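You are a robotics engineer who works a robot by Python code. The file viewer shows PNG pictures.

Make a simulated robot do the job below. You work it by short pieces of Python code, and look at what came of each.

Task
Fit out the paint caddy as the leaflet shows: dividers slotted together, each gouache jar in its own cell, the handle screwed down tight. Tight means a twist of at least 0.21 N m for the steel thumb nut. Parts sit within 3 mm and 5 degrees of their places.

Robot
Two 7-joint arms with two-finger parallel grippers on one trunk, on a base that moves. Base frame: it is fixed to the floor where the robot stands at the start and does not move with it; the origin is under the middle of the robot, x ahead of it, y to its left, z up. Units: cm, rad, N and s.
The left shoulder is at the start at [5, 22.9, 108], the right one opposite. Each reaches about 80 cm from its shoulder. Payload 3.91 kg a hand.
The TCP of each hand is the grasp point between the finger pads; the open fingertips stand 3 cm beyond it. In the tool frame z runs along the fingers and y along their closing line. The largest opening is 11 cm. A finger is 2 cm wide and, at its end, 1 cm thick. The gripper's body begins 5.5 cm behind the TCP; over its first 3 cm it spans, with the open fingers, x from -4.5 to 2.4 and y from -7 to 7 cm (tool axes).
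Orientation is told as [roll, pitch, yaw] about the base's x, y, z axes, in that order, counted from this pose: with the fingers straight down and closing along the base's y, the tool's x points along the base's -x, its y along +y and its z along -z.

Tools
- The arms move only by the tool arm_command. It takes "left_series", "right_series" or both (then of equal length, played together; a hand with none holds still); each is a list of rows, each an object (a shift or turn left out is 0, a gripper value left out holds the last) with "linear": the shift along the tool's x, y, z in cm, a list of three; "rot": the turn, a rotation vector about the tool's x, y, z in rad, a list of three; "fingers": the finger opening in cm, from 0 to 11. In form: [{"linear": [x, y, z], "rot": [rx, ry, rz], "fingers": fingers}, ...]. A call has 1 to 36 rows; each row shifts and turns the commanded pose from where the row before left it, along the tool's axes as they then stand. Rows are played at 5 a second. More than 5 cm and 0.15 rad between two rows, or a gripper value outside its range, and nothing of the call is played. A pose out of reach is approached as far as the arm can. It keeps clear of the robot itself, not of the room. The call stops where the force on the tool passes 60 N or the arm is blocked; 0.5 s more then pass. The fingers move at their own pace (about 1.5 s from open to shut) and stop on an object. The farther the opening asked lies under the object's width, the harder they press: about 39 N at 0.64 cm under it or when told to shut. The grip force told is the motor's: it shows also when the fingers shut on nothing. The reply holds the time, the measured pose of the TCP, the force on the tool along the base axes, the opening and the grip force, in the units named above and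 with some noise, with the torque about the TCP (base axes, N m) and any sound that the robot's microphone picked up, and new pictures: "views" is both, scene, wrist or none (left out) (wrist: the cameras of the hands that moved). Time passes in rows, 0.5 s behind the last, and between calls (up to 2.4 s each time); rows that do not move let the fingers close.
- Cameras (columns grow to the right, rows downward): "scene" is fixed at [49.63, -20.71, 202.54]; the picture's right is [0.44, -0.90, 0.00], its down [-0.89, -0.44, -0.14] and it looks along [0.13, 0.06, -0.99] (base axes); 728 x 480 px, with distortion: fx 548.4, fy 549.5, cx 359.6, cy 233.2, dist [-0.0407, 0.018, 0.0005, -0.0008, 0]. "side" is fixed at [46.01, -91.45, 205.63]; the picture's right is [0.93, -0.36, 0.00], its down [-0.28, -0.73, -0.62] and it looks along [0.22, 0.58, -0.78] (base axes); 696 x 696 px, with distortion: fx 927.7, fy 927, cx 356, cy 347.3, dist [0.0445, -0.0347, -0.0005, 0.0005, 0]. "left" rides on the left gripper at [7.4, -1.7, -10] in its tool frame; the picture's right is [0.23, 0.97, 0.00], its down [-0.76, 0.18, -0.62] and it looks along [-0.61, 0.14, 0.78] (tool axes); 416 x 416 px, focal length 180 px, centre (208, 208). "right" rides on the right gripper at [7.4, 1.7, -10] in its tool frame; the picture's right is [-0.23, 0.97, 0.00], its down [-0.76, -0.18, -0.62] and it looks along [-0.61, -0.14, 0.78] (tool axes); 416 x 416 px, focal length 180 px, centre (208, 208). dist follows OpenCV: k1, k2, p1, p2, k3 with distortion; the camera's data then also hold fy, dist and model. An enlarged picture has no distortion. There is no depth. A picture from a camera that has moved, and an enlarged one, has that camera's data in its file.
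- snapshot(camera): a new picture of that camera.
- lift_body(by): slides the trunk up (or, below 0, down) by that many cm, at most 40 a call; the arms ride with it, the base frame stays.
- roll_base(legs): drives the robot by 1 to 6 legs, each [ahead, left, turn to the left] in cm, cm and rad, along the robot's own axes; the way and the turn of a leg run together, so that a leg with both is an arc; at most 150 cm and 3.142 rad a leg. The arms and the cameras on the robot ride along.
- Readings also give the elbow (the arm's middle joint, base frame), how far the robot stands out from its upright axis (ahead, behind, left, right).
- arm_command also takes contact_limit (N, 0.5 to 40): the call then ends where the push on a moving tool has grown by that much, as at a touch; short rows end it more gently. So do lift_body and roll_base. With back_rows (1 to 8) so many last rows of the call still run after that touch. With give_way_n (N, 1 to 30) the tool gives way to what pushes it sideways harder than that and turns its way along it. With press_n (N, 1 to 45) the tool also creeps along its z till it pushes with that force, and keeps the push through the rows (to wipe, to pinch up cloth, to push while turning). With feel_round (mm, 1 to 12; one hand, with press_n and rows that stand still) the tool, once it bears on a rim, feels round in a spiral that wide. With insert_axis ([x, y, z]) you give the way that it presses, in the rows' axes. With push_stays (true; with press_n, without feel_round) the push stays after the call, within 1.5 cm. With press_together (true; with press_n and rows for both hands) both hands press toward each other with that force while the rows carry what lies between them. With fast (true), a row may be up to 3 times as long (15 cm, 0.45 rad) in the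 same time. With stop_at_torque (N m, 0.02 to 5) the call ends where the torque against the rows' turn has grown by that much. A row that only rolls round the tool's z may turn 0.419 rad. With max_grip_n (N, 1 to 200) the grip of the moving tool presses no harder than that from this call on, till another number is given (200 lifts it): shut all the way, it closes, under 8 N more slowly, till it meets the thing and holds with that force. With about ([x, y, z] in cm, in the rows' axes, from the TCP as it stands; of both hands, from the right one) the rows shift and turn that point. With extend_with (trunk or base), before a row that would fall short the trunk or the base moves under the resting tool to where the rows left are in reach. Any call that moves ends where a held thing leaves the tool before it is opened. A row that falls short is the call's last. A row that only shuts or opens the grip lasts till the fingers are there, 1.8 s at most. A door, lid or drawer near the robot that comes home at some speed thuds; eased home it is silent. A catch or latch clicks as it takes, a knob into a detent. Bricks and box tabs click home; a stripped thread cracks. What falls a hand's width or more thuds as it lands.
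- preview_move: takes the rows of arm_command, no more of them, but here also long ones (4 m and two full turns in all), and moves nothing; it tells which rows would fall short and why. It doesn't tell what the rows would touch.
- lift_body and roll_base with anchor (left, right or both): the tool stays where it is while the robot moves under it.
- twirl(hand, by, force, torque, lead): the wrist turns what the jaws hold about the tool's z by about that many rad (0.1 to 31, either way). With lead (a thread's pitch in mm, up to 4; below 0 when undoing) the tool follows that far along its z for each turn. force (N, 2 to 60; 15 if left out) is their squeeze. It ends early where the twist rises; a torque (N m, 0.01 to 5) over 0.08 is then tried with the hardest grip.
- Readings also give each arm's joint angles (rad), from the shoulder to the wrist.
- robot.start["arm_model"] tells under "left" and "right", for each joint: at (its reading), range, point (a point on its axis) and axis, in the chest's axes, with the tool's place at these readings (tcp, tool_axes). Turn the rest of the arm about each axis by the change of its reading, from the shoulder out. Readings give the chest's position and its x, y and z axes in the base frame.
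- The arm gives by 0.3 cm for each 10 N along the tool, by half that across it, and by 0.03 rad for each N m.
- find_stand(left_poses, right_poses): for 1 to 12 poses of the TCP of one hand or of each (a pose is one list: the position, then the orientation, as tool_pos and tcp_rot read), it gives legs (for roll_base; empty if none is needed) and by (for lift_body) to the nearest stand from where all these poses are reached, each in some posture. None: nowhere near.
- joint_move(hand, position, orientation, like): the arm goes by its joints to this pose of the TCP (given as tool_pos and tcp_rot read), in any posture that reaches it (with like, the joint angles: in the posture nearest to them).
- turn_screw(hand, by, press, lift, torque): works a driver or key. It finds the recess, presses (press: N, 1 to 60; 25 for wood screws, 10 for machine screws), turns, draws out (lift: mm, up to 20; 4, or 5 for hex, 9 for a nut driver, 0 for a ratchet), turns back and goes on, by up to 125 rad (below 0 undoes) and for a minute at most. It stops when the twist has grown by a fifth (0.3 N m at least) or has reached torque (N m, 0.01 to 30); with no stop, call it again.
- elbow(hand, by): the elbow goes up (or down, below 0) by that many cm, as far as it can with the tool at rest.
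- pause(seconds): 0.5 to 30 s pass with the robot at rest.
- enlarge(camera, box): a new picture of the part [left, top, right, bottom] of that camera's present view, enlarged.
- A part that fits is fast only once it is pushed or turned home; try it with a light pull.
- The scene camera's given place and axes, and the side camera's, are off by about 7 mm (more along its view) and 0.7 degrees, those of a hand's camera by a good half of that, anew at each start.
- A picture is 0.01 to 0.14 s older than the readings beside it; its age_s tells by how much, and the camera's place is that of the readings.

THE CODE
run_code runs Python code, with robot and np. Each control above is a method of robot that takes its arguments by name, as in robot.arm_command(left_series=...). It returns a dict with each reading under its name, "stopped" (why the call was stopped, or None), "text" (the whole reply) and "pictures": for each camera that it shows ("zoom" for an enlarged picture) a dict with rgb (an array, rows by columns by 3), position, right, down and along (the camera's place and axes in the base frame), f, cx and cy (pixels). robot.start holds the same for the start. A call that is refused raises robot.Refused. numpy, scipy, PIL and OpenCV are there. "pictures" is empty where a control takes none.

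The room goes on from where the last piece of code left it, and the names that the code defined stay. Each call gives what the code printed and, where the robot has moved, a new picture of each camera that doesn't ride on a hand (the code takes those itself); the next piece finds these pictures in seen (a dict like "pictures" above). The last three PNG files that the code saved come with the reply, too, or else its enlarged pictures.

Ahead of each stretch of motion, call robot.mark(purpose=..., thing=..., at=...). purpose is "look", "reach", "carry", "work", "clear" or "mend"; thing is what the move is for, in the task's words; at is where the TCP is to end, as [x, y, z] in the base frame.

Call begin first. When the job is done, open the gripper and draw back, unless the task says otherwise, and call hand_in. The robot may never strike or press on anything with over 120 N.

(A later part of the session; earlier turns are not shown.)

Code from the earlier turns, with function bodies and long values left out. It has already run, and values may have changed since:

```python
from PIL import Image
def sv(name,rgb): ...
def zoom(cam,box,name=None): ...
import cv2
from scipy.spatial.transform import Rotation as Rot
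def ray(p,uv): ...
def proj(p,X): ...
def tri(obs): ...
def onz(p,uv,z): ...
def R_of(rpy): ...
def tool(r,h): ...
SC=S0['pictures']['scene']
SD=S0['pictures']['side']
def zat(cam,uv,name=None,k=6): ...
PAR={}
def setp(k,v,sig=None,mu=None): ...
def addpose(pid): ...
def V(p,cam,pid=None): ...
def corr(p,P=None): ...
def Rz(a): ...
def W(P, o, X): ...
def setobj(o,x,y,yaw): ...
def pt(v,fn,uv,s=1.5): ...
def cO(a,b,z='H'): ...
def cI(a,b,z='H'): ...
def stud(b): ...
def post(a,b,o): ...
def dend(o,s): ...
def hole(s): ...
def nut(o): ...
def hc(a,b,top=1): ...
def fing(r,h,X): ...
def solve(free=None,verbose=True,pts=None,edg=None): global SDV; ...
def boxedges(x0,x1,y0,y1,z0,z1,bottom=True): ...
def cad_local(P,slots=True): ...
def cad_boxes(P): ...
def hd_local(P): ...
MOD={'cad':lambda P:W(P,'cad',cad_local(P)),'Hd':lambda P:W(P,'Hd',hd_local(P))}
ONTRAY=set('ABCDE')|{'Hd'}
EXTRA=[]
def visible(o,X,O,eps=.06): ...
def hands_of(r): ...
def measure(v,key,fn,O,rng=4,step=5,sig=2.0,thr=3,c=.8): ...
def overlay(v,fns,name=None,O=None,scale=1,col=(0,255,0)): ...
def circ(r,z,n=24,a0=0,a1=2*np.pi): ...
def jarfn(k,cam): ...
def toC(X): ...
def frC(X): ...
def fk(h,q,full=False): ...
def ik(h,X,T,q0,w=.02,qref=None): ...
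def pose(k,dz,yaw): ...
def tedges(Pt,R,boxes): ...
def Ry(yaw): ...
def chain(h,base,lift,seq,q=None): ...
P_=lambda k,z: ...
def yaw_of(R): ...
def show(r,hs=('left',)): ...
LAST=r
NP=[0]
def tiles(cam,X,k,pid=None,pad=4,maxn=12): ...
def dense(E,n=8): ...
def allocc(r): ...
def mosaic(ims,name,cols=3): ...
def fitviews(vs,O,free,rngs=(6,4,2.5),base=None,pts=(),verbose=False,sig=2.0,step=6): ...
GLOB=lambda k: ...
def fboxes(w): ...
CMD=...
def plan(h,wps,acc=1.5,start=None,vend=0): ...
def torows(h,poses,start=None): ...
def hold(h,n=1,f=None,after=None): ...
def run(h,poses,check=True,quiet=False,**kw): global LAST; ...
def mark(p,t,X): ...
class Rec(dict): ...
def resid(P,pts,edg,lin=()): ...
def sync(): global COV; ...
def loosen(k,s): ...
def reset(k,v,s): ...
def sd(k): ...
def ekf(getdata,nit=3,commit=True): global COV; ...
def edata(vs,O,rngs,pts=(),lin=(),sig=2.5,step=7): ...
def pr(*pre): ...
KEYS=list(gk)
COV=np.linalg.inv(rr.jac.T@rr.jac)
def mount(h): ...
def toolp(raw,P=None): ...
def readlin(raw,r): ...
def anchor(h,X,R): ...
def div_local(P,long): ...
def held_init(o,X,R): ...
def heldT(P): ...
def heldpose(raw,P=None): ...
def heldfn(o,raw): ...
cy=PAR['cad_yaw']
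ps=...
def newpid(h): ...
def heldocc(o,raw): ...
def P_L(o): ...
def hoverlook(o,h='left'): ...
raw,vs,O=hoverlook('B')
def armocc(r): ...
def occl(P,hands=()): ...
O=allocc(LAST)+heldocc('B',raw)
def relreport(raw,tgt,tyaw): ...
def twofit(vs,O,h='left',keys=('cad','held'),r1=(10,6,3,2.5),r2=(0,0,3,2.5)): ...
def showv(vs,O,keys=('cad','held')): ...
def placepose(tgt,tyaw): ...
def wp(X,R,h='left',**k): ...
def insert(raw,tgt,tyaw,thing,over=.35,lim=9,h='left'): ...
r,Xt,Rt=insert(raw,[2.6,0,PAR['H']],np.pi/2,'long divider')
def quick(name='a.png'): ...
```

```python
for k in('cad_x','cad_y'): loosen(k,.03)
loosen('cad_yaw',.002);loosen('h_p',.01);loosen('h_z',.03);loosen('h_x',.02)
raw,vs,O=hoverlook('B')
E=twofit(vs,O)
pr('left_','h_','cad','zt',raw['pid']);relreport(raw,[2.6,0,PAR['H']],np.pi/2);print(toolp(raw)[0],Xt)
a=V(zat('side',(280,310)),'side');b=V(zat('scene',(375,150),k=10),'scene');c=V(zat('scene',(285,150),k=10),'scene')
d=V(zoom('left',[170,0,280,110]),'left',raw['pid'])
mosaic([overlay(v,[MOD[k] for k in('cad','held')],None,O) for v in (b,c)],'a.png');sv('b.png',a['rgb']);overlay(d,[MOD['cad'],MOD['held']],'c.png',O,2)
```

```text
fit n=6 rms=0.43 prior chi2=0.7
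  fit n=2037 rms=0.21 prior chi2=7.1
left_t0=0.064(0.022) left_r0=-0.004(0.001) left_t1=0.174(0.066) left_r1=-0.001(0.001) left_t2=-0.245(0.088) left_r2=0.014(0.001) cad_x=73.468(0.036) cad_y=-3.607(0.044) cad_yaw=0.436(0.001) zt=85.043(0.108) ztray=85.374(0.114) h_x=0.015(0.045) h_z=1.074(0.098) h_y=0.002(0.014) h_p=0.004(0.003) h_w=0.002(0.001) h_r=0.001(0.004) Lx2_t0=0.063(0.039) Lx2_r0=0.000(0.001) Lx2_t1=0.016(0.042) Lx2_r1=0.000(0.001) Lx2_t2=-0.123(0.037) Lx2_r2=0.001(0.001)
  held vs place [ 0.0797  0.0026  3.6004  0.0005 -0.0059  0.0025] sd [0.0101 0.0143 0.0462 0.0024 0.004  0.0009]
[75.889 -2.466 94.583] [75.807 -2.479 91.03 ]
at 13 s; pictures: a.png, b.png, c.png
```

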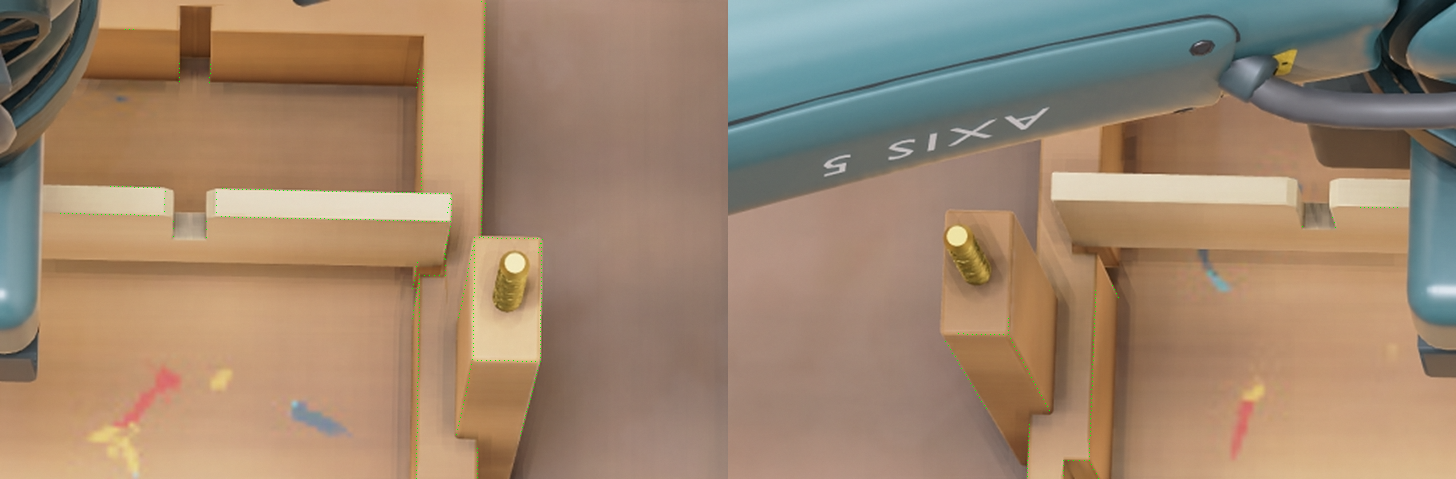

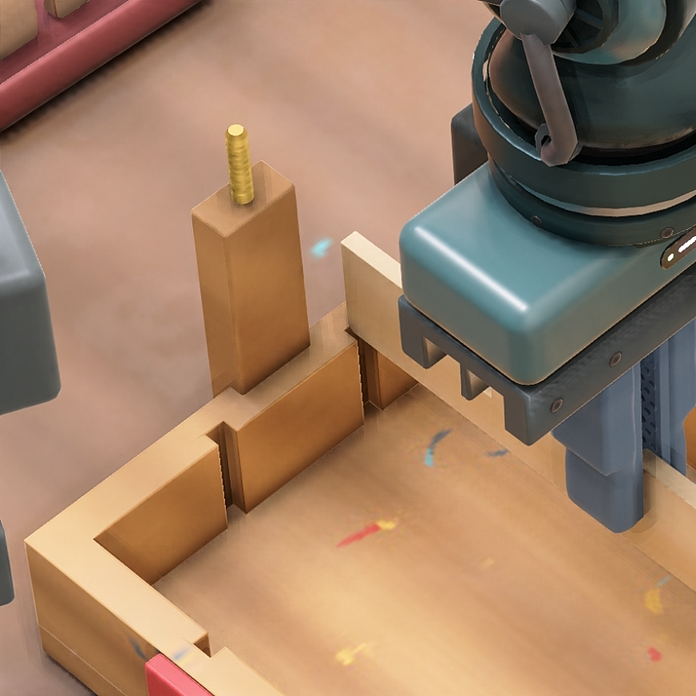

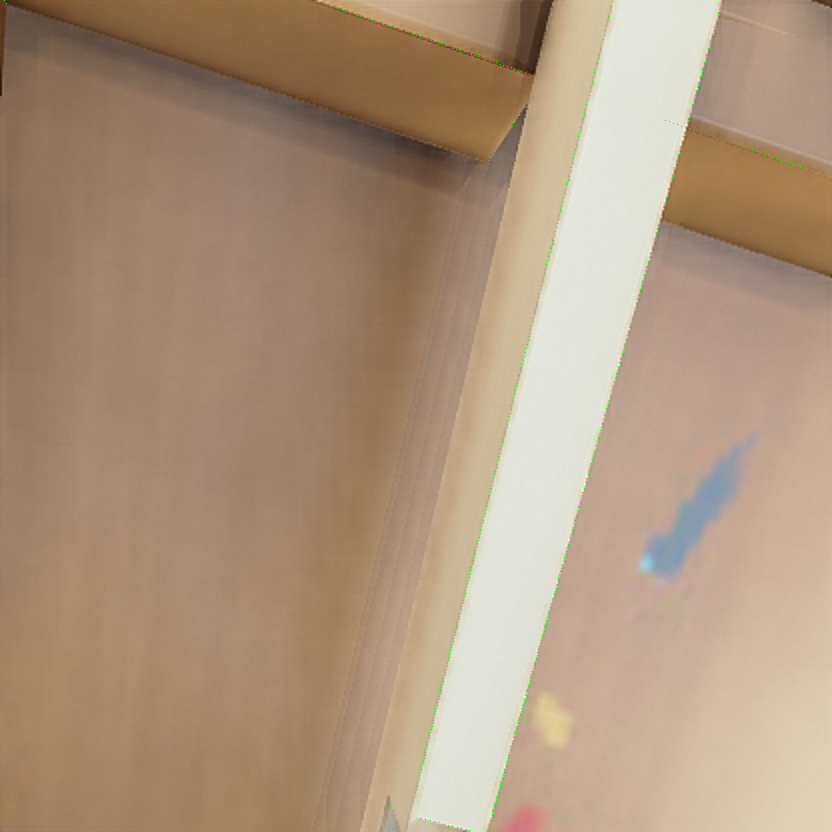

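```python
anchor('left',*toolp(raw))
c=CMD['left'];da=Rz(PAR['cad_yaw'])@np.array([-1.,0,0])
ps=[dict(c,X=c['X']+da*s) for s in(.04,.08,.11)];ps+=hold('left',12,None,ps[-1])
mark('work','long divider',Xt)
r=run('left',ps,press_n=6);print(r['left_tool_pos'][2]-Xt[2]);quick();
```

```text
anchor by [0.082 0.012 3.903] [ 0.005 -0.004  0.002]
t 16.5 stopped None
left pos [75.84, -2.5, 92.64] rot [-0.006, -0.006, 2.011] F [2.2, 1.1, 1.2] T [0.02, -0.09, 0.0] w 0.54 g 39.5 
  q [1.951, 0.164, -2.126, 1.166, -1.025, 1.312, -0.314] elbow [54.34, 17.53, 118.46] chest [20.4, -9.09, 107.81]
["left joints allow a turn about the tool's z of: [2.618, -3.491]"]
  rows 15 off cmd [ 0.051  0.013 -1.943] [ 0.001 -0.     0.   ] None
1.609850093709781
at 17 s; pictures: scene, side, a.png
```

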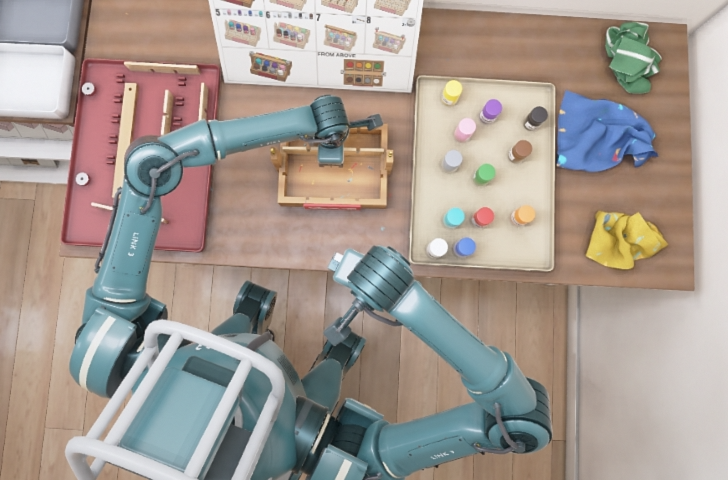

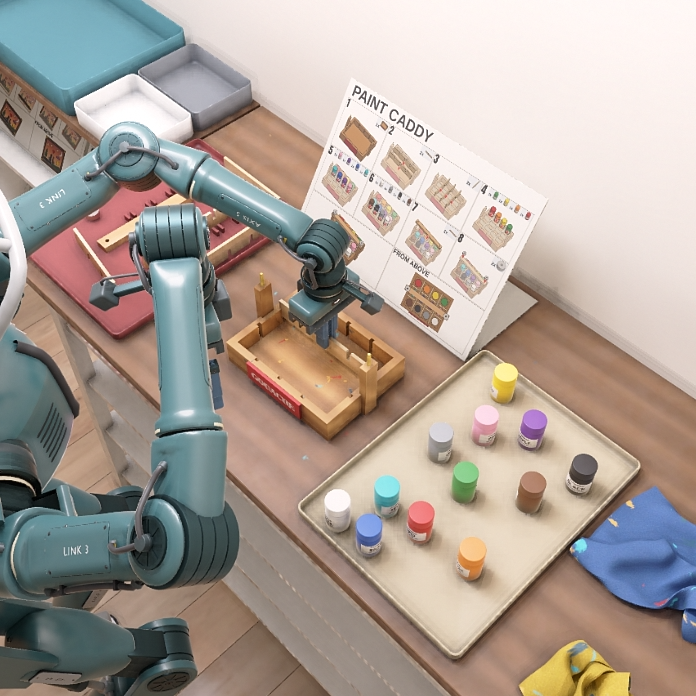

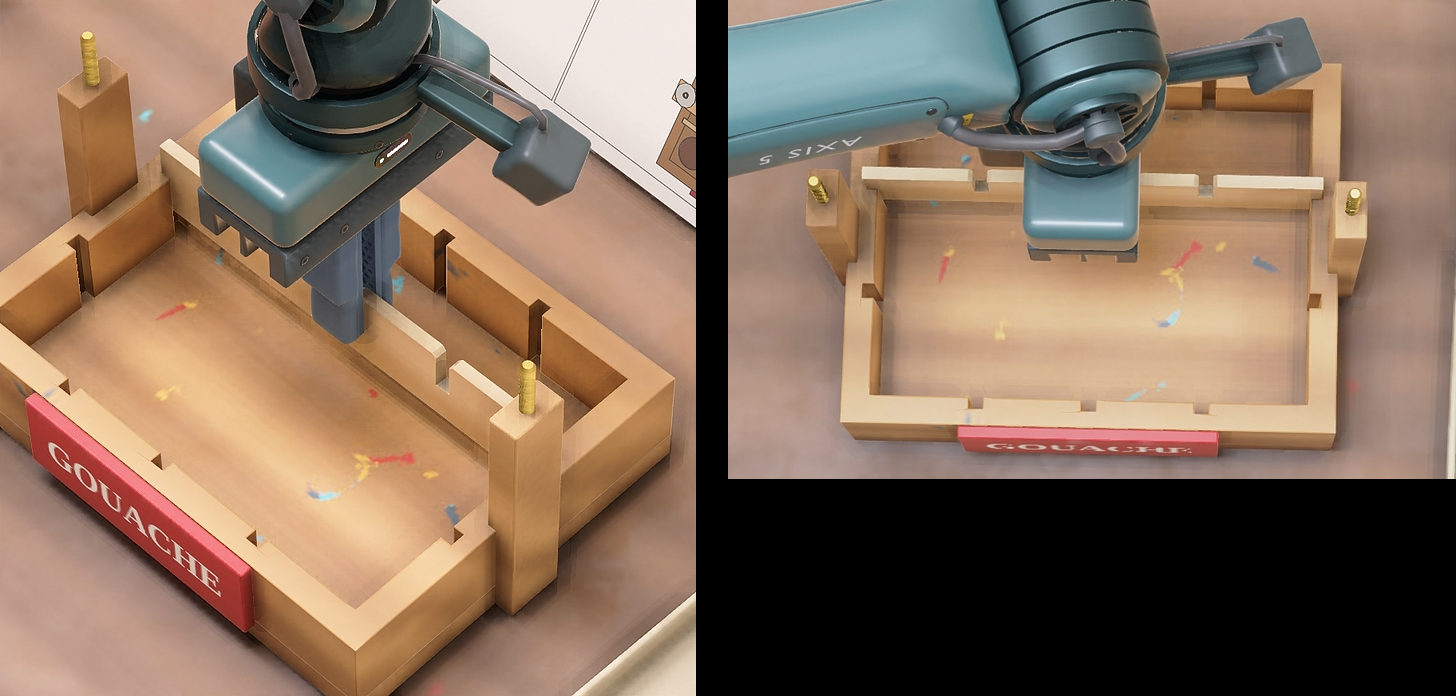

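```python
c=CMD['left'];c['X']=np.array([c['X'][0],c['X'][1],92.66])
ps=[dict(c,X=c['X']-da*.035-np.array([0,0,z])) for z in(.3,.7,1.1,1.45,1.7,1.95,2.2)]
r=run('left',ps,contact_limit=12);print(r['left_tool_pos'][2]-Xt[2]);a,b=quick();
```

```text
t 18.7 stopped stopped in row 7 (left hand): the force on the tool changed by as much as was asked; the commanded pose now lies on the row's line, as far along as the tool got
left pos [75.79, -2.55, 90.95] rot [-0.004, -0.006, 2.011] F [0.5, -0.1, 1.1] T [-0.02, 0.0, -0.03] w 0.54 g 38.8 
  q [1.922, 0.162, -2.133, 1.166, -1.04, 1.288, -0.311] elbow [54.8, 17.35, 117.26] chest [20.38, -9.1, 107.8]
["left joints allow a turn about the tool's z of: [2.618, -3.491]", "stopped in row 7 (left hand): the force on the tool changed by as much as was asked; the commanded pose now lies on the row's line, as far along as the tool got"]
  rows 7 off cmd [-0.031 -0.052  0.49 ] [0.    0.002 0.   ] stopped in row 7 (left hand): the force on the tool changed by as much as was asked; the commanded pose now lies on the row's line, as far along as the tool got
-0.08014990629021668
at 19 s; pictures: scene, side, a.png
```

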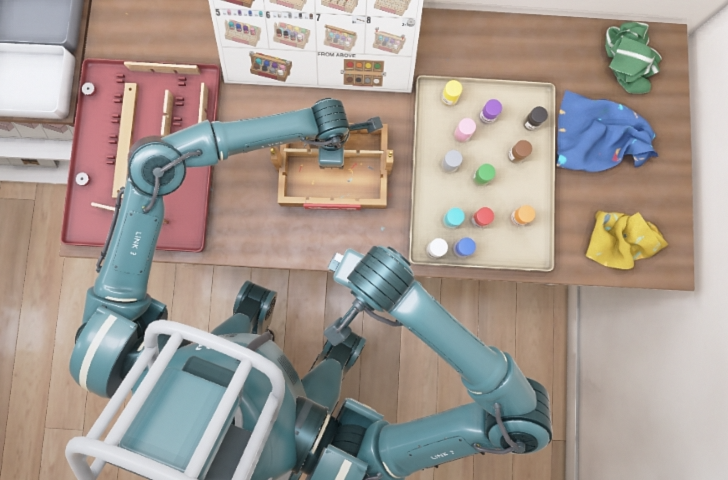

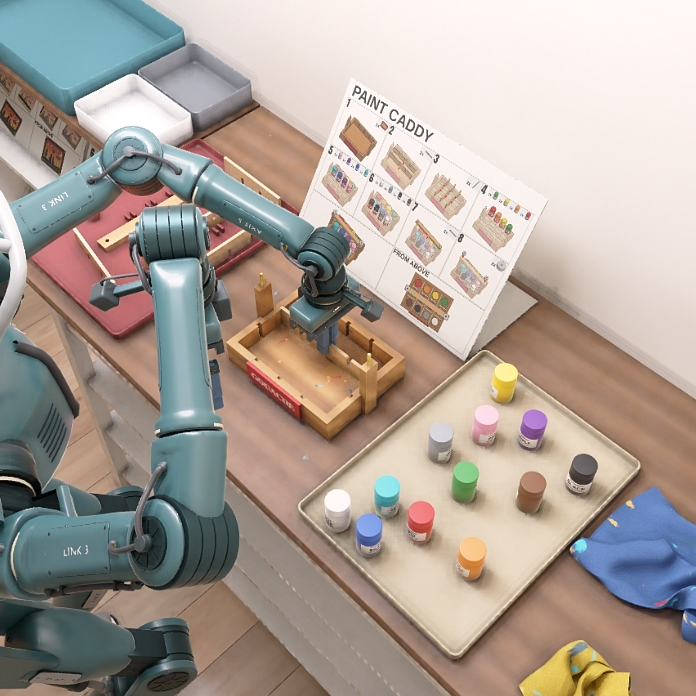

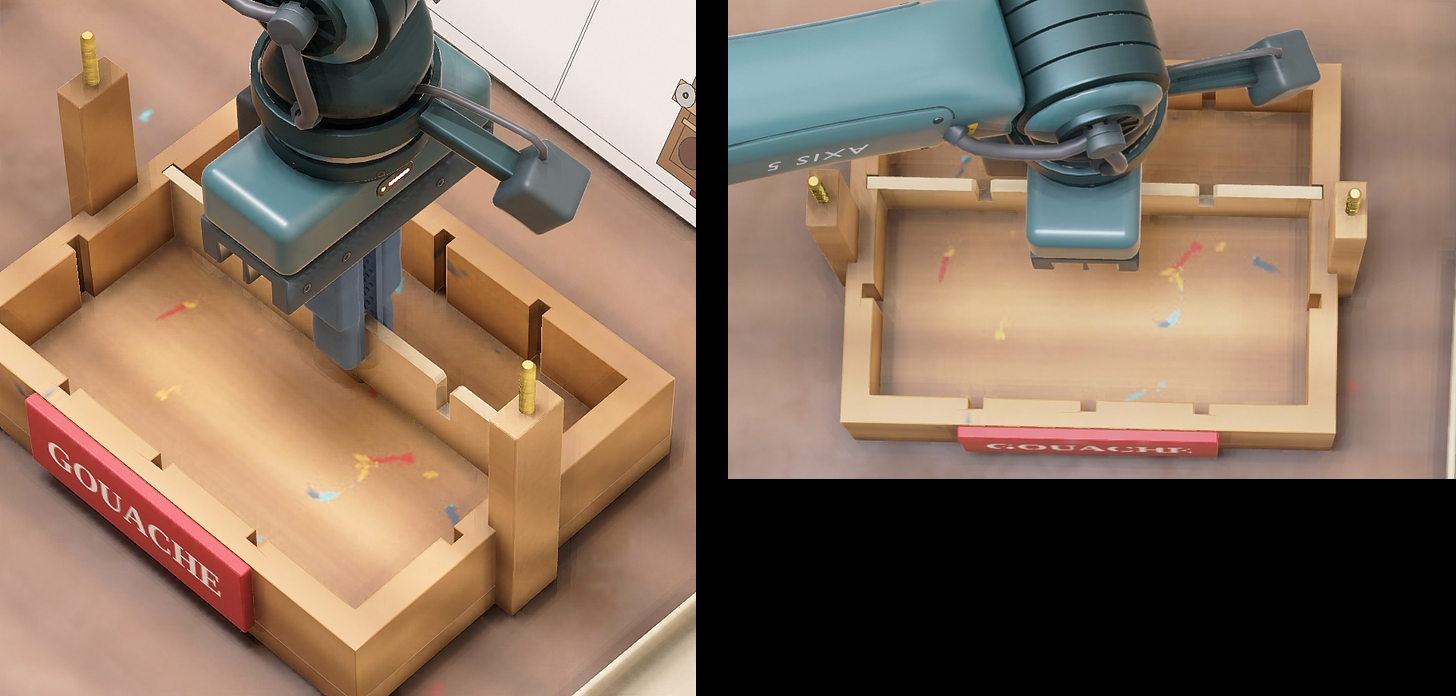

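```python
def resync(h,w=1.):
    p=robot.snapshot(camera=h)['pictures'][h];m,Rm=mount(h)
    R=np.stack([p['right'],p['down'],p['along']],1).astype(float)@Rm.T;Pt,Rr=tool(LAST,h)
    R=Rot.from_matrix(np.stack([R,Rr])).mean().as_matrix();X=(np.array(p['position'])-R@m+Pt)/2
    c=CMD[h];R=Rot.from_matrix(np.stack([R,c['R']])).mean([w,1-w+1e-9]).as_matrix();anchor(h,X*w+c['X']*(1-w),R)
def placed(o,a,b,long):
    EXTRA.append((a-.3,a+.3,-10.58,10.58,1.3,4.87) if long else (-7.98,7.98,b-.3,b+.3,1.3,4.87))
placed('B',2.6,0,True)
resync('left')
def fetch(o,yaw,zc=103.5,f=2.8,thing='divider',prev='divider',dz=1.0,via=None):
    X0=CMD['left']['X'];XG=W(PAR,o,[0,0,(PAR['dh'] if o!='Hd' else PAR['hh'])+dz]);y0=CMD['left']['yaw']
    mark('clear',prev,X0+[0,0,4]);ps=hold('left',1,f)
    ps+=plan('left',[dict(X=X0+[0,0,3],v=3,r=1),dict(X=[X0[0],X0[1],zc],r=5,tilt=(0,0)),dict(X=[XG[0],XG[1],zc-3],yaw=yaw,r=6),dict(X=XG+[0,0,3],v=3.5,r=1),dict(X=XG,v=1.5)],start=ps[-1])
    ps+=hold('left',1,None,ps[-1]);ps+=hold('left',1,0.,ps[-1])
    return ps,XG
ps,XG=fetch('A',PAR['A_yaw'])
for p in ps: print(toC(p['X']),round(p['yaw']-cy,2),p['f'])
```

```text
anchor by [-0.151 -0.023  0.519] [ 0.     0.002 -0.   ]
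[2.455 0.055 5.936] 1.57 2.8
[2.455 0.055 6.892] 1.57 2.8
[2.455 0.055 9.273] 1.57 2.8
[ 2.455  0.055 12.929] 1.57 2.8
[ 2.49   0.531 16.392] 1.55 2.8
[ 2.658  2.846 18.159] 1.45 2.8
[ 2.859  5.605 18.009] 1.33 2.8
[ 3.084  8.701 17.759] 1.2 2.8
[ 3.309 11.796 17.508] 1.06 2.8
[ 3.534 14.891 17.258] 0.93 2.8
[ 3.759 17.986 17.008] 0.79 2.8
[ 3.984 21.081 16.758] 0.66 2.8
[ 4.209 24.176 16.508] 0.53 2.8
[ 4.434 27.271 16.258] 0.39 2.8
[ 4.659 30.366 16.008] 0.26 2.8
[ 4.864 33.18  15.776] 0.14 2.8
[ 5.048 35.712 14.922] 0.03 2.8
[ 5.155 37.185 11.928] -0.04 2.8000000000000003
[ 5.156 37.19   8.935] -0.04 2.8
[ 5.156 37.19   6.936] -0.04 2.8
[ 5.156 37.19   5.525] -0.04 2.8
[ 5.156 37.19   4.88 ] -0.04 2.8
[ 5.156 37.19   4.88 ] -0.04 2.8
[ 5.156 37.19   4.88 ] -0.04 0.0
at 19 s; pictures: none, as the robot has not moved
```

```python
_plan=plan
def plan(h,wps,acc=1.5,start=None,vend=0):
    ps=_plan(h,wps,acc,start,vend);f0=(start or CMD[h])['f'];fs=[f0]+[w['f'] for w in wps if 'f' in w];j=0
    for p in ps:   # the opening changes in one step, when its stretch begins
        while j+1<len(fs) and (abs(fs[j+1]-fs[j])<1e-9 or (abs(p['f']-fs[j])>1e-3 and (j==0 or reached))): j+=1;reached=False
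        reached=abs(p['f']-fs[j])<.15 or (j>0 and locals().get('reached',False))
        p['f']=fs[j]
    return ps
def split_run(h,ps,marks,**kw):
    r=None
    for (i0,i1,m) in marks:
        if m: mark(*m)
        r=run(h,ps[i0:i1],**kw)
        if r['stopped']: break
    return r
ps,XG=fetch('A',PAR['A_yaw'],zc=105)
print([p['f'] for p in ps])
r=split_run('left',ps,[(0,1,('clear','long divider',ps[0]['X'])),(1,None,('reach','long divider',XG))],quiet=True);show(r)
rawg=V(robot.snapshot(camera='left')['pictures']['left'],'left');sv('a.png',cv2.resize(rawg['rgb'],(832,832)));quick('b.png');
```

```text
[2.8, 2.8, 2.8, 2.8, 2.8, 2.8, 2.8, 2.8, 2.8, 2.8, 2.8, 2.8, 2.8, 2.8, 2.8, 2.8, 2.8, 2.8, 2.8, 2.8, 2.8, 2.8, 2.8, 2.8, 0.0]
  rows 1 off cmd [ 0.1   -0.039 -0.059] [-0.001  0.    -0.004] None
  rows 24 off cmd [0.261 0.148 0.027] [-0.002 -0.001 -0.004] None
t 25.1 stopped None
left pos [62.7, 32.43, 89.95] rot [-0.002, 0.0, 0.399] F [0.7, 0.0, -0.4] T [0.0, 0.01, -0.02] w 0.54 g 39.1 
  q [2.094, 1.283, -2.157, 1.775, -1.449, 1.463, -2.306] elbow [34.83, 43.05, 112.04] chest [20.55, -9.11, 107.7]
["left joints allow a turn about the tool's z of: [0.698, -5.236]"]
at 25 s; pictures: scene, side, a.png, b.png
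```

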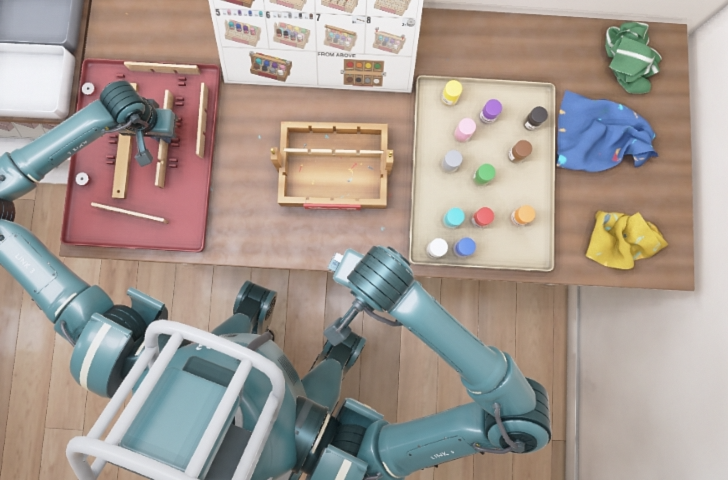

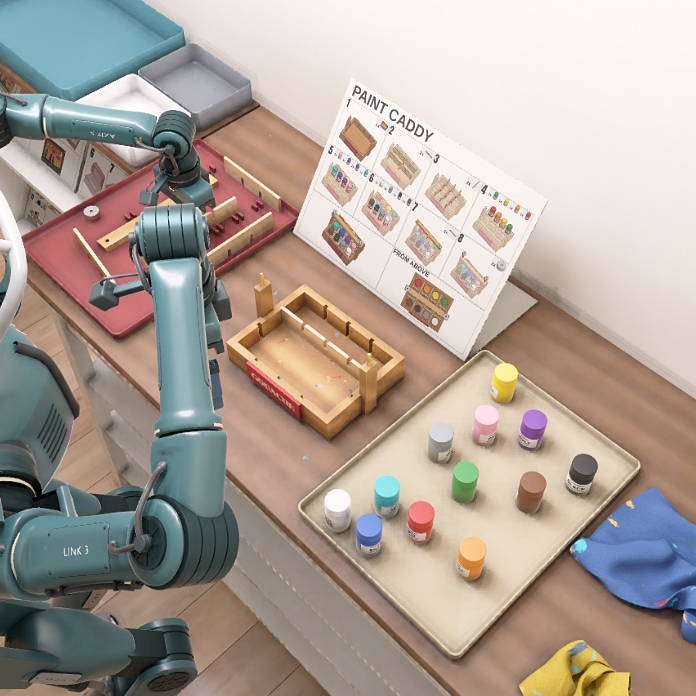

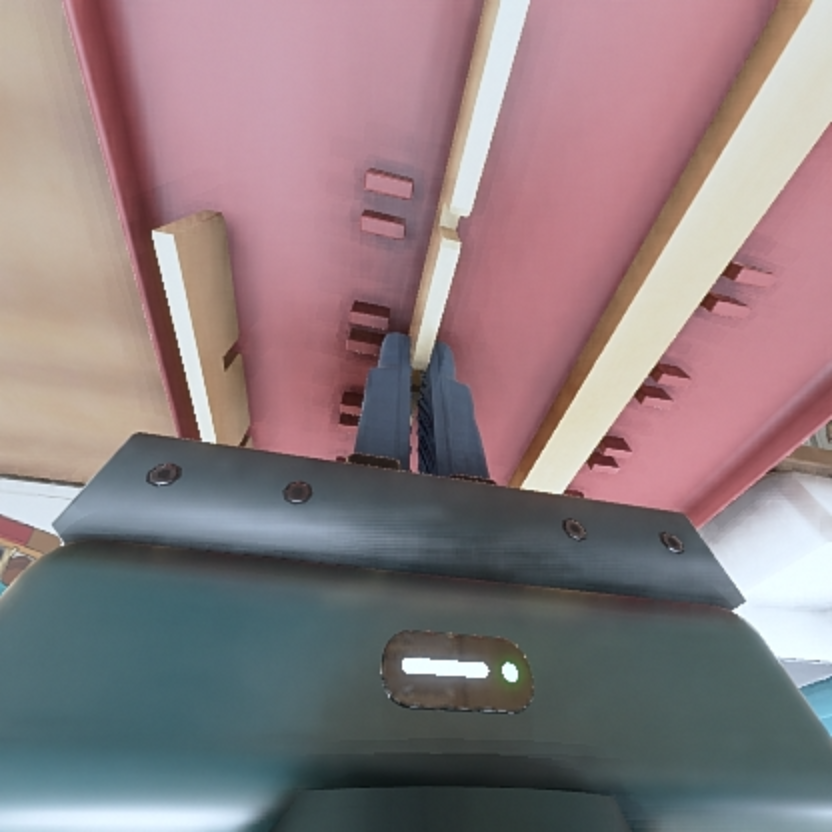

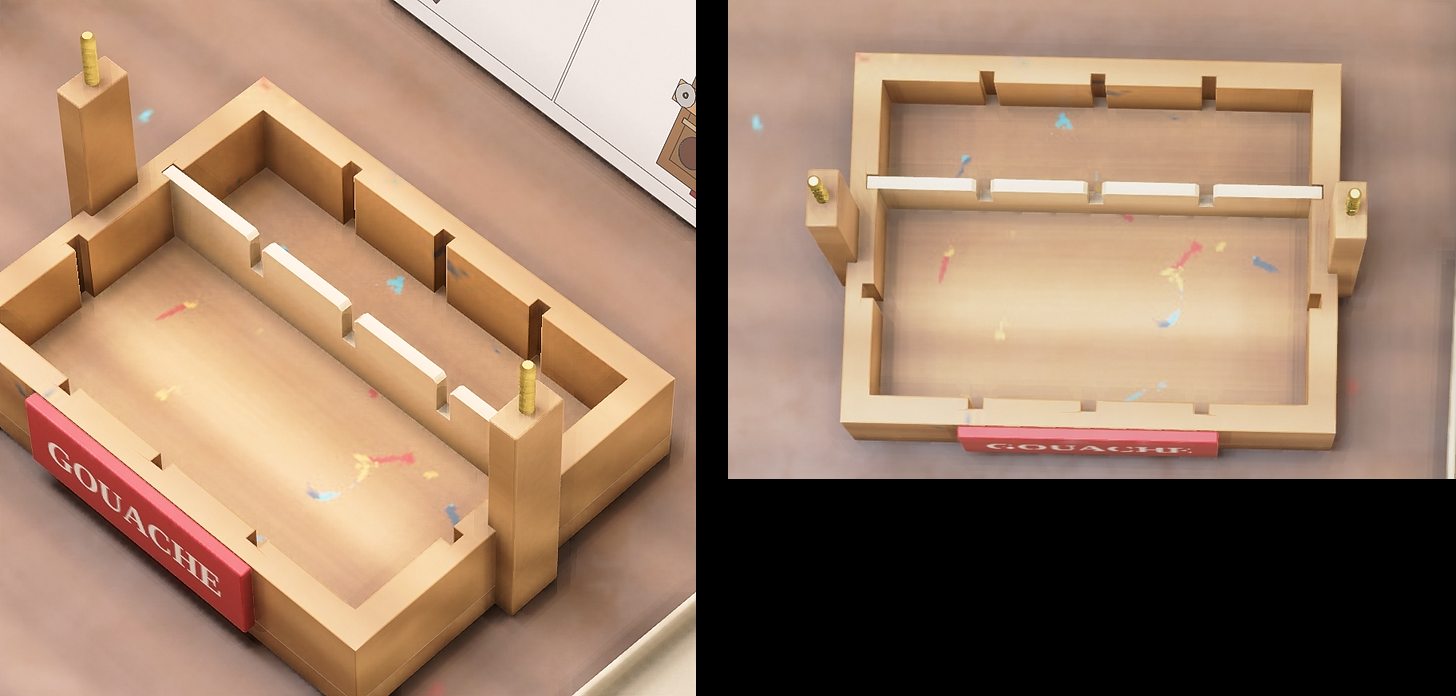

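```python
def carry(o,a,b,tyaw,thing,zc=106.5,gap=.5,ymid=.2,H=None):
    resync('left',.7);ONTRAY.discard(o);held_init(o,CMD['left']['X'],CMD['left']['R'])
    X0=CMD['left']['X'];y0=CMD['left']['yaw'];cy=PAR['cad_yaw']
    Xt,Rt=placepose([a,b,(PAR['H']+gap+PAR['dh']) if H is None else H],tyaw);d=(Xt-X0)*[1,1,0];d/=np.linalg.norm(d)
    ps=plan('left',[dict(X=X0+[0,0,5.5],r=1.5,v=3),dict(X=np.array([X0[0],X0[1],zc])+d*6,yaw=y0+(cy+tyaw-y0)*ymid*.7,r=6,tilt=(0,0)),dict(X=[Xt[0],Xt[1],zc],yaw=cy+tyaw,r=5),dict(X=Xt,v=3)])
    return ps+hold('left',3,None,ps[-1]),Xt
ps,Xh=carry('A',-2.6,0,np.pi/2,'long divider')
print([(round(toC(p['X'])[1],1),round(toC(p['X'])[2],1)) for p in ps])
mark('carry','long divider',Xh-[0,0,4]);r=run('left',ps)
def hovermeasure(o,tgt,tyaw):
    for k in('cad_x','cad_y'): loosen(k,.02)
    loosen('cad_yaw',.001)
    raw,vs,O=hoverlook(o);E=twofit(vs,O)
    pr('h_','cad','zt');g=relreport(raw,tgt,tyaw);print('  bottom off',g[0]-g[4]*PAR['dh'],g[1]+g[3]*PAR['dh'])
    mosaic([overlay(v,[MOD[k] for k in('cad','held')],None,O) for v in vs['left'][:6]],'a.png');overlay(vs['scene'][0],[MOD['cad'],MOD['held']],'b.png',O,1.6)
    return raw,vs,O,g
raw,vs,O,g=hovermeasure('A',[-2.6,0,PAR['H']],np.pi/2)
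```

```text
anchor by [0.115 0.083 0.034] [-0.    -0.001 -0.003]
  in hand [ 0.138 -0.031  1.034]
[(np.float64(37.2), np.float64(5.9)), (np.float64(37.2), np.float64(8.3)), (np.float64(36.7), np.float64(11.5)), (np.float64(34.8), np.float64(14.9)), (np.float64(33.0), np.float64(18.0)), (np.float64(30.6), np.float64(20.4)), (np.float64(28.0), np.float64(21.4)), (np.float64(25.3), np.float64(21.5)), (np.float64(22.3), np.float64(21.5)), (np.float64(19.2), np.float64(21.5)), (np.float64(16.2), np.float64(21.5)), (np.float64(13.1), np.float64(21.5)), (np.float64(10.1), np.float64(21.5)), (np.float64(7.1), np.float64(21.5)), (np.float64(4.1), np.float64(21.5)), (np.float64(1.6), np.float64(20.8)), (np.float64(0.2), np.float64(17.9)), (np.float64(0.1), np.float64(14.9)), (np.float64(0.1), np.float64(12.3)), (np.float64(0.1), np.float64(10.6)), (np.float64(0.1), np.float64(9.9)), (np.float64(0.1), np.float64(9.9)), (np.float64(0.1), np.float64(9.9)), (np.float64(0.1), np.float64(9.9))]
t 30.0 stopped None
left pos [71.22, -4.64, 94.93] rot [0.003, -0.006, 2.002] F [0.1, -0.7, 0.5] T [0.01, -0.01, -0.01] w 0.53 g 38.5 
  q [2.054, 0.185, -2.119, 1.365, -0.986, 1.286, -0.187] elbow [52.91, 17.84, 121.6] chest [20.59, -9.03, 108.18]
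["left joints allow a turn about the tool's z of: [2.793, -3.316]"]
  rows 24 off cmd [ 0.167 -0.061 -0.061] [ 0.004  0.005 -0.005] None
  fit n=6 rms=0.57 prior chi2=1.1
  fit n=1854 rms=0.19 prior chi2=3.3
cad_x=73.458(0.032) cad_y=-3.597(0.041) cad_yaw=0.435(0.001) zt=85.035(0.095) ztray=85.370(0.102) h_x=0.254(0.042) h_z=1.045(0.083) h_y=0.005(0.011) h_p=0.002(0.003) h_w=0.001(0.001) h_r=0.001(0.004)
  held vs place [ 0.0778 -0.1791  3.9425  0.0024  0.0033 -0.0049] sd [0.0109 0.0141 0.0479 0.0026 0.004  0.001 ]
  bottom off 0.06615329787497225 -0.1705218603126729
at 30 s; pictures: scene, side, a.png, b.png
```

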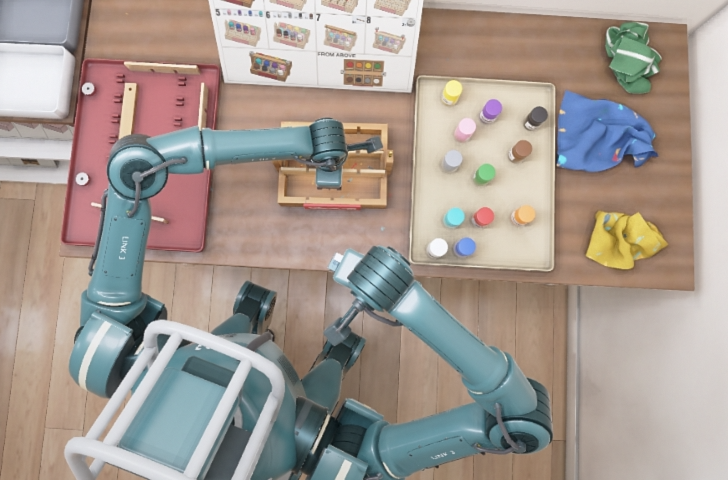

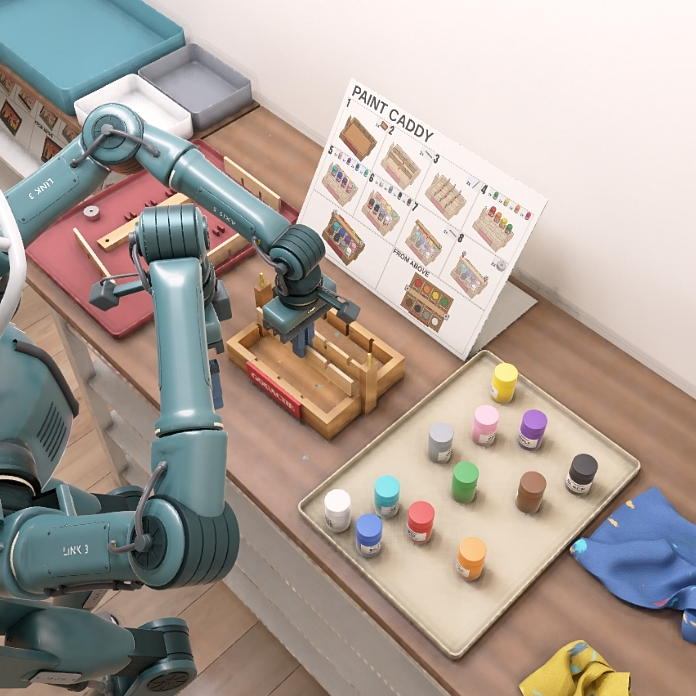

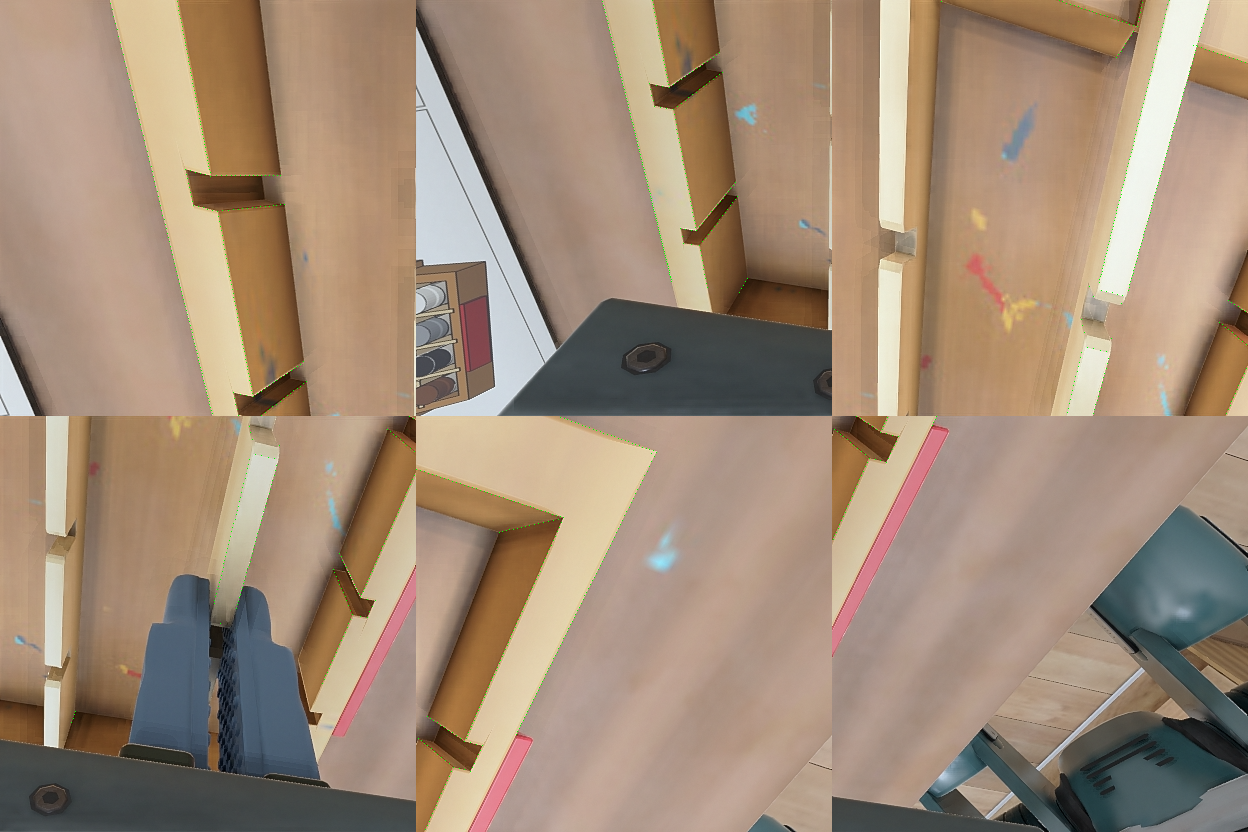

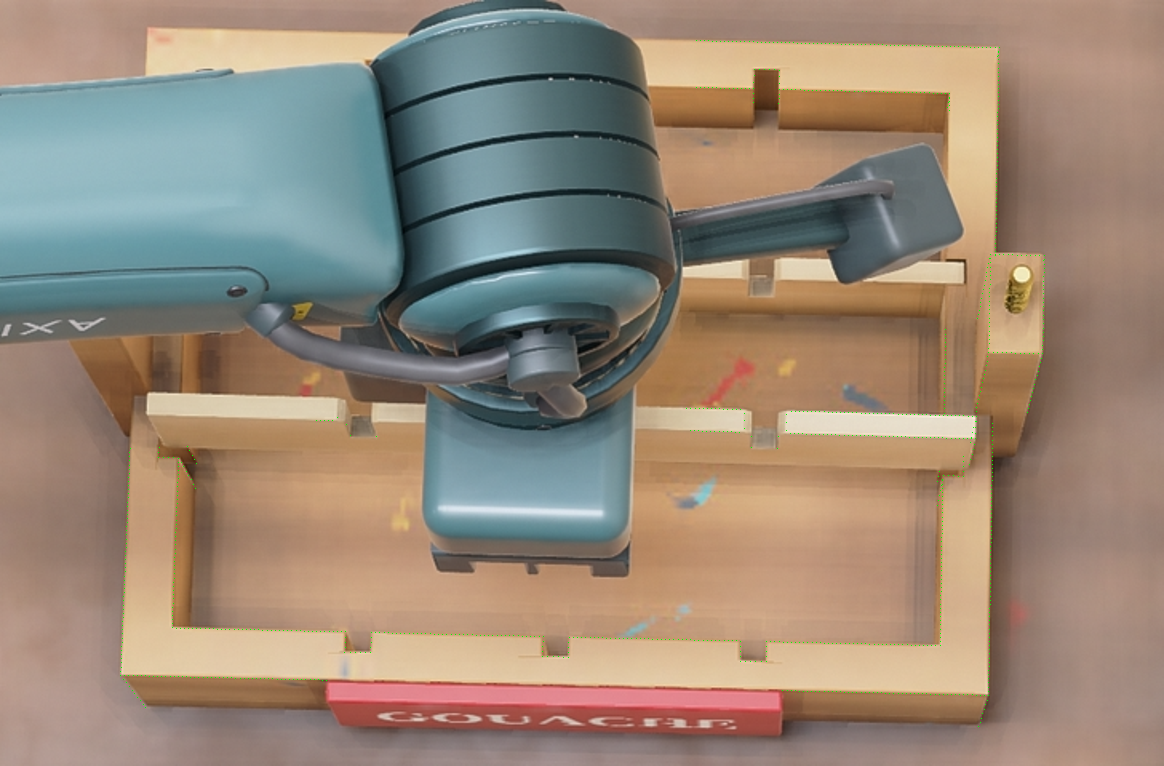

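```python
def nudge(raw,g,dz,h='left',depth=None,quiet=True):
    depth=PAR['dh'] if depth is None else depth
    anchor(h,*toolp(raw));c=CMD[h];Rc=Rz(PAR['cad_yaw'])
    d=Rc@np.array([-(g[0]-g[4]*depth),-(g[1]+g[3]*depth),-dz]);R=Rz(-g[5])@c['R']
    return dict(c,X=c['X']+d,R=R,yaw=c['yaw']-g[5])
p=nudge(raw,g,.15);r=run('left',[p]+hold('left',1,None,p),quiet=True)
raw,vs,O,g=hovermeasure('A',[-2.6,0,PAR['H']],np.pi/2)
```

```text
anchor by [ 0.098 -0.012 -0.101] [ 0.002  0.005 -0.005]
  rows 2 off cmd [-0.138 -0.015  0.081] [ 0.    -0.001  0.005] None
  fit n=6 rms=0.61 prior chi2=1.4
  fit n=1809 rms=0.19 prior chi2=6.3
cad_x=73.429(0.029) cad_y=-3.597(0.039) cad_yaw=0.434(0.001) zt=85.031(0.094) ztray=85.368(0.101) h_x=0.266(0.040) h_z=1.046(0.082) h_y=0.005(0.011) h_p=0.001(0.002) h_w=0.002(0.001) h_r=0.001(0.004)
  held vs place [-0.0281  0.0367  3.8085  0.0025  0.0019  0.0039] sd [0.01   0.0116 0.0454 0.002  0.0038 0.0009]
  bottom off -0.034759493141314636 0.04543271361209103
at 31 s; pictures: scene, side, a.png, b.png
```

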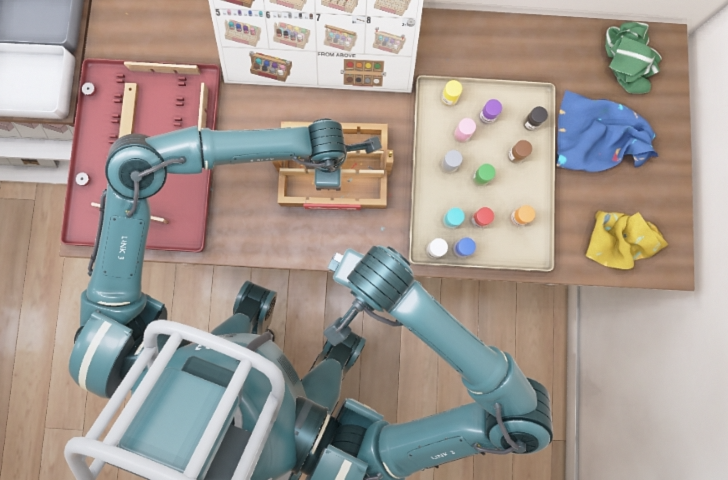

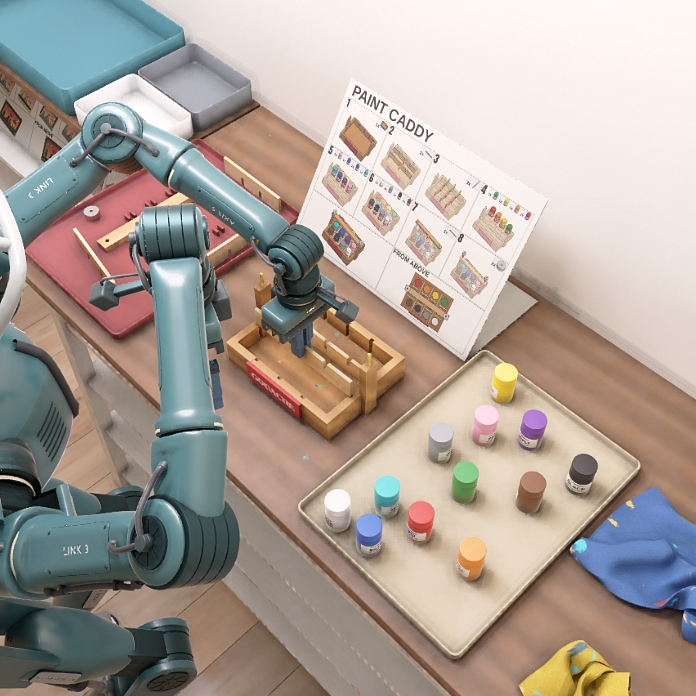

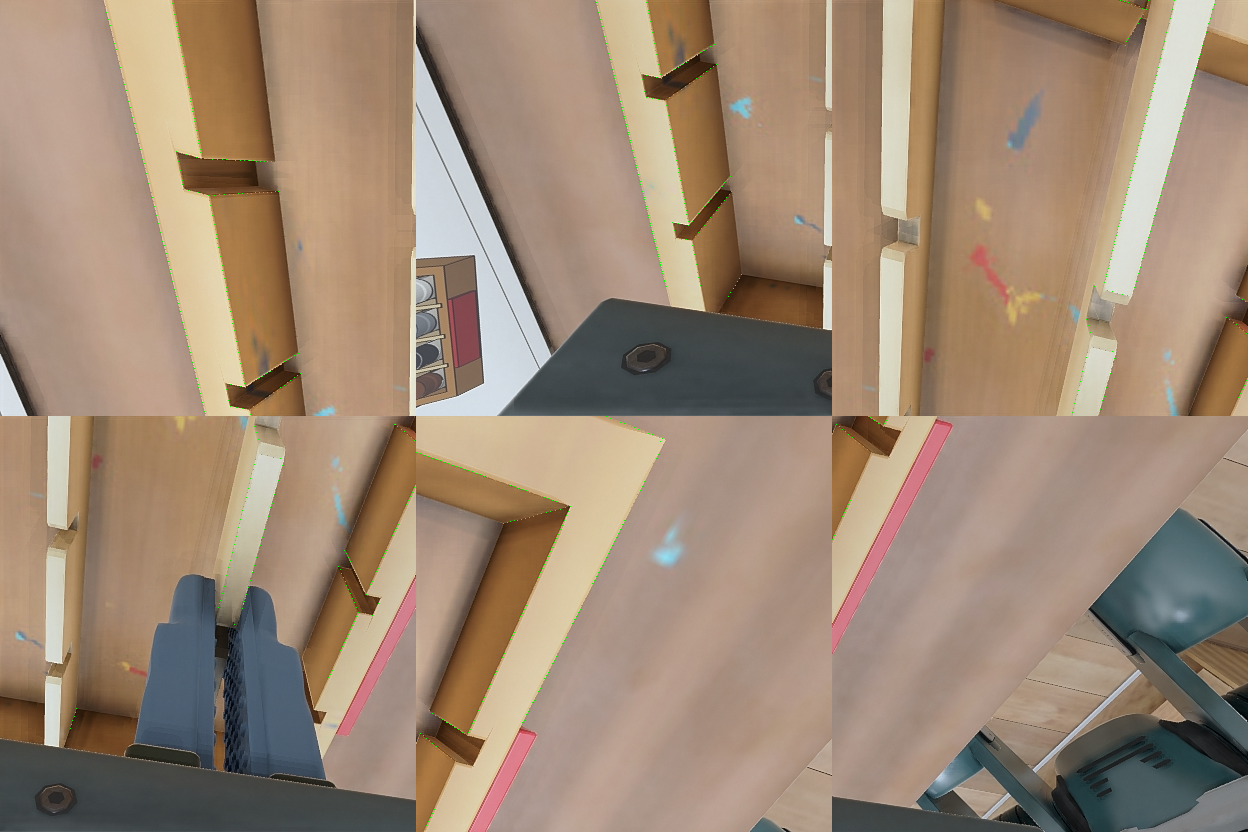

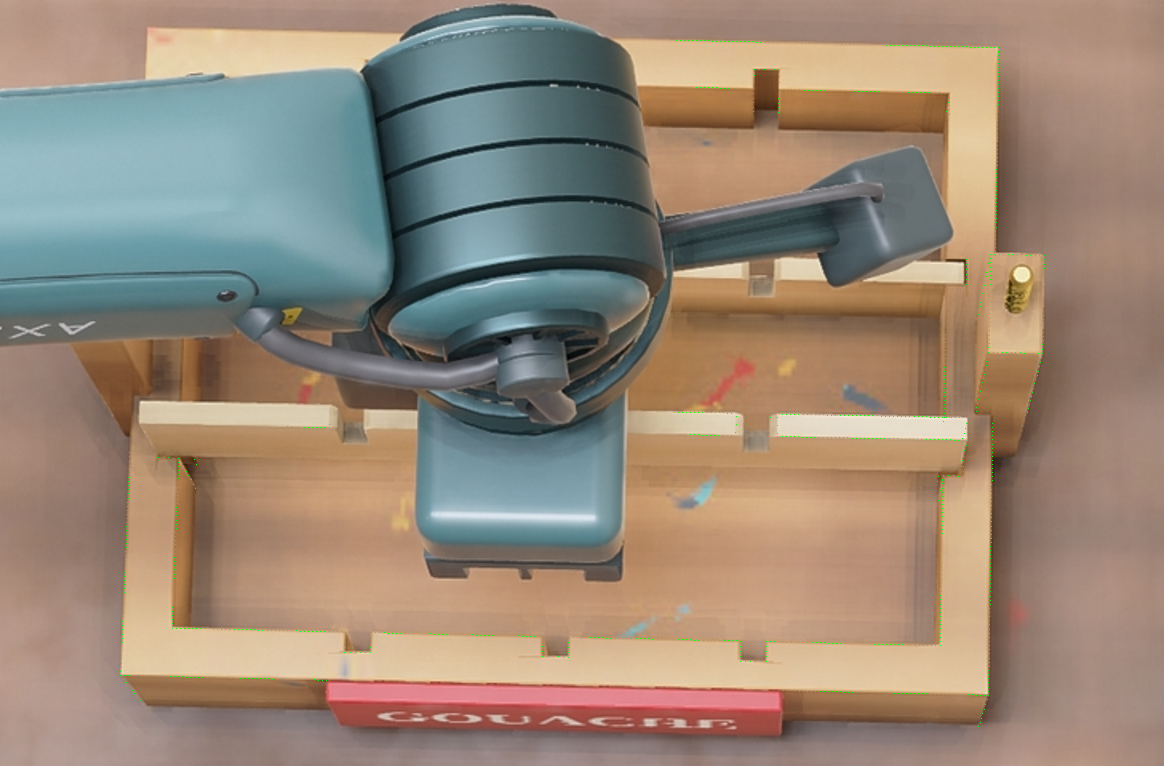

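```python
def sink(raw,g,gain,thing,lim=12,h='left',over=.55,depth=None):
    gg=np.array(g)*gain;p=nudge(raw,gg,.08,h,depth);z0=CMD[h]['X'][2];zt_=z0-g[2]
    zs=[z0-.25,z0-.45]+list(np.linspace(z0-.45,zt_+.3,int(np.ceil((z0-.45-zt_-.3)/.48))+1)[1:])+list(zt_+np.array([.05,-.15,-.35,-over]))
    ps=[p]+[dict(p,X=np.array([p['X'][0],p['X'][1],z])) for z in zs]
    mark('work',thing,[*p['X'][:2],zt_]);r=run(h,ps,contact_limit=lim);print('  height over place',r[h+'_tool_pos'][2]-zt_);return r,zt_
r,zfin=sink(raw,g,.55,'long divider');quick();
```

```text
anchor by [-0.094  0.036  0.011] [-0.    -0.001  0.004]
t 32.8 stopped stopped in row 9 (left hand): the force on the tool changed by as much as was asked; the commanded pose now lies on the row's line, as far along as the tool got
left pos [71.1, -4.47, 93.07] rot [0.002, -0.003, 2.01] F [0.5, 0.8, 1.3] T [0.05, -0.01, -0.03] w 0.53 g 39.0 
  q [2.028, 0.187, -2.129, 1.384, -1.012, 1.251, -0.164] elbow [53.4, 18.3, 121.15] chest [20.59, -9.04, 108.16]
["left joints allow a turn about the tool's z of: [2.967, -3.316]", "stopped in row 9 (left hand): the force on the tool changed by as much as was asked; the commanded pose now lies on the row's line, as far along as the tool got"]
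  rows 14 off cmd [ 0.147 -0.027  2.679] [ 0.    -0.001  0.001] stopped in row 9 (left hand): the force on the tool changed by as much as was asked; the commanded pose now lies on the row's line, as far along as the tool got
  height over place 2.1286025610561268
at 33 s; pictures: scene, side, a.png
```

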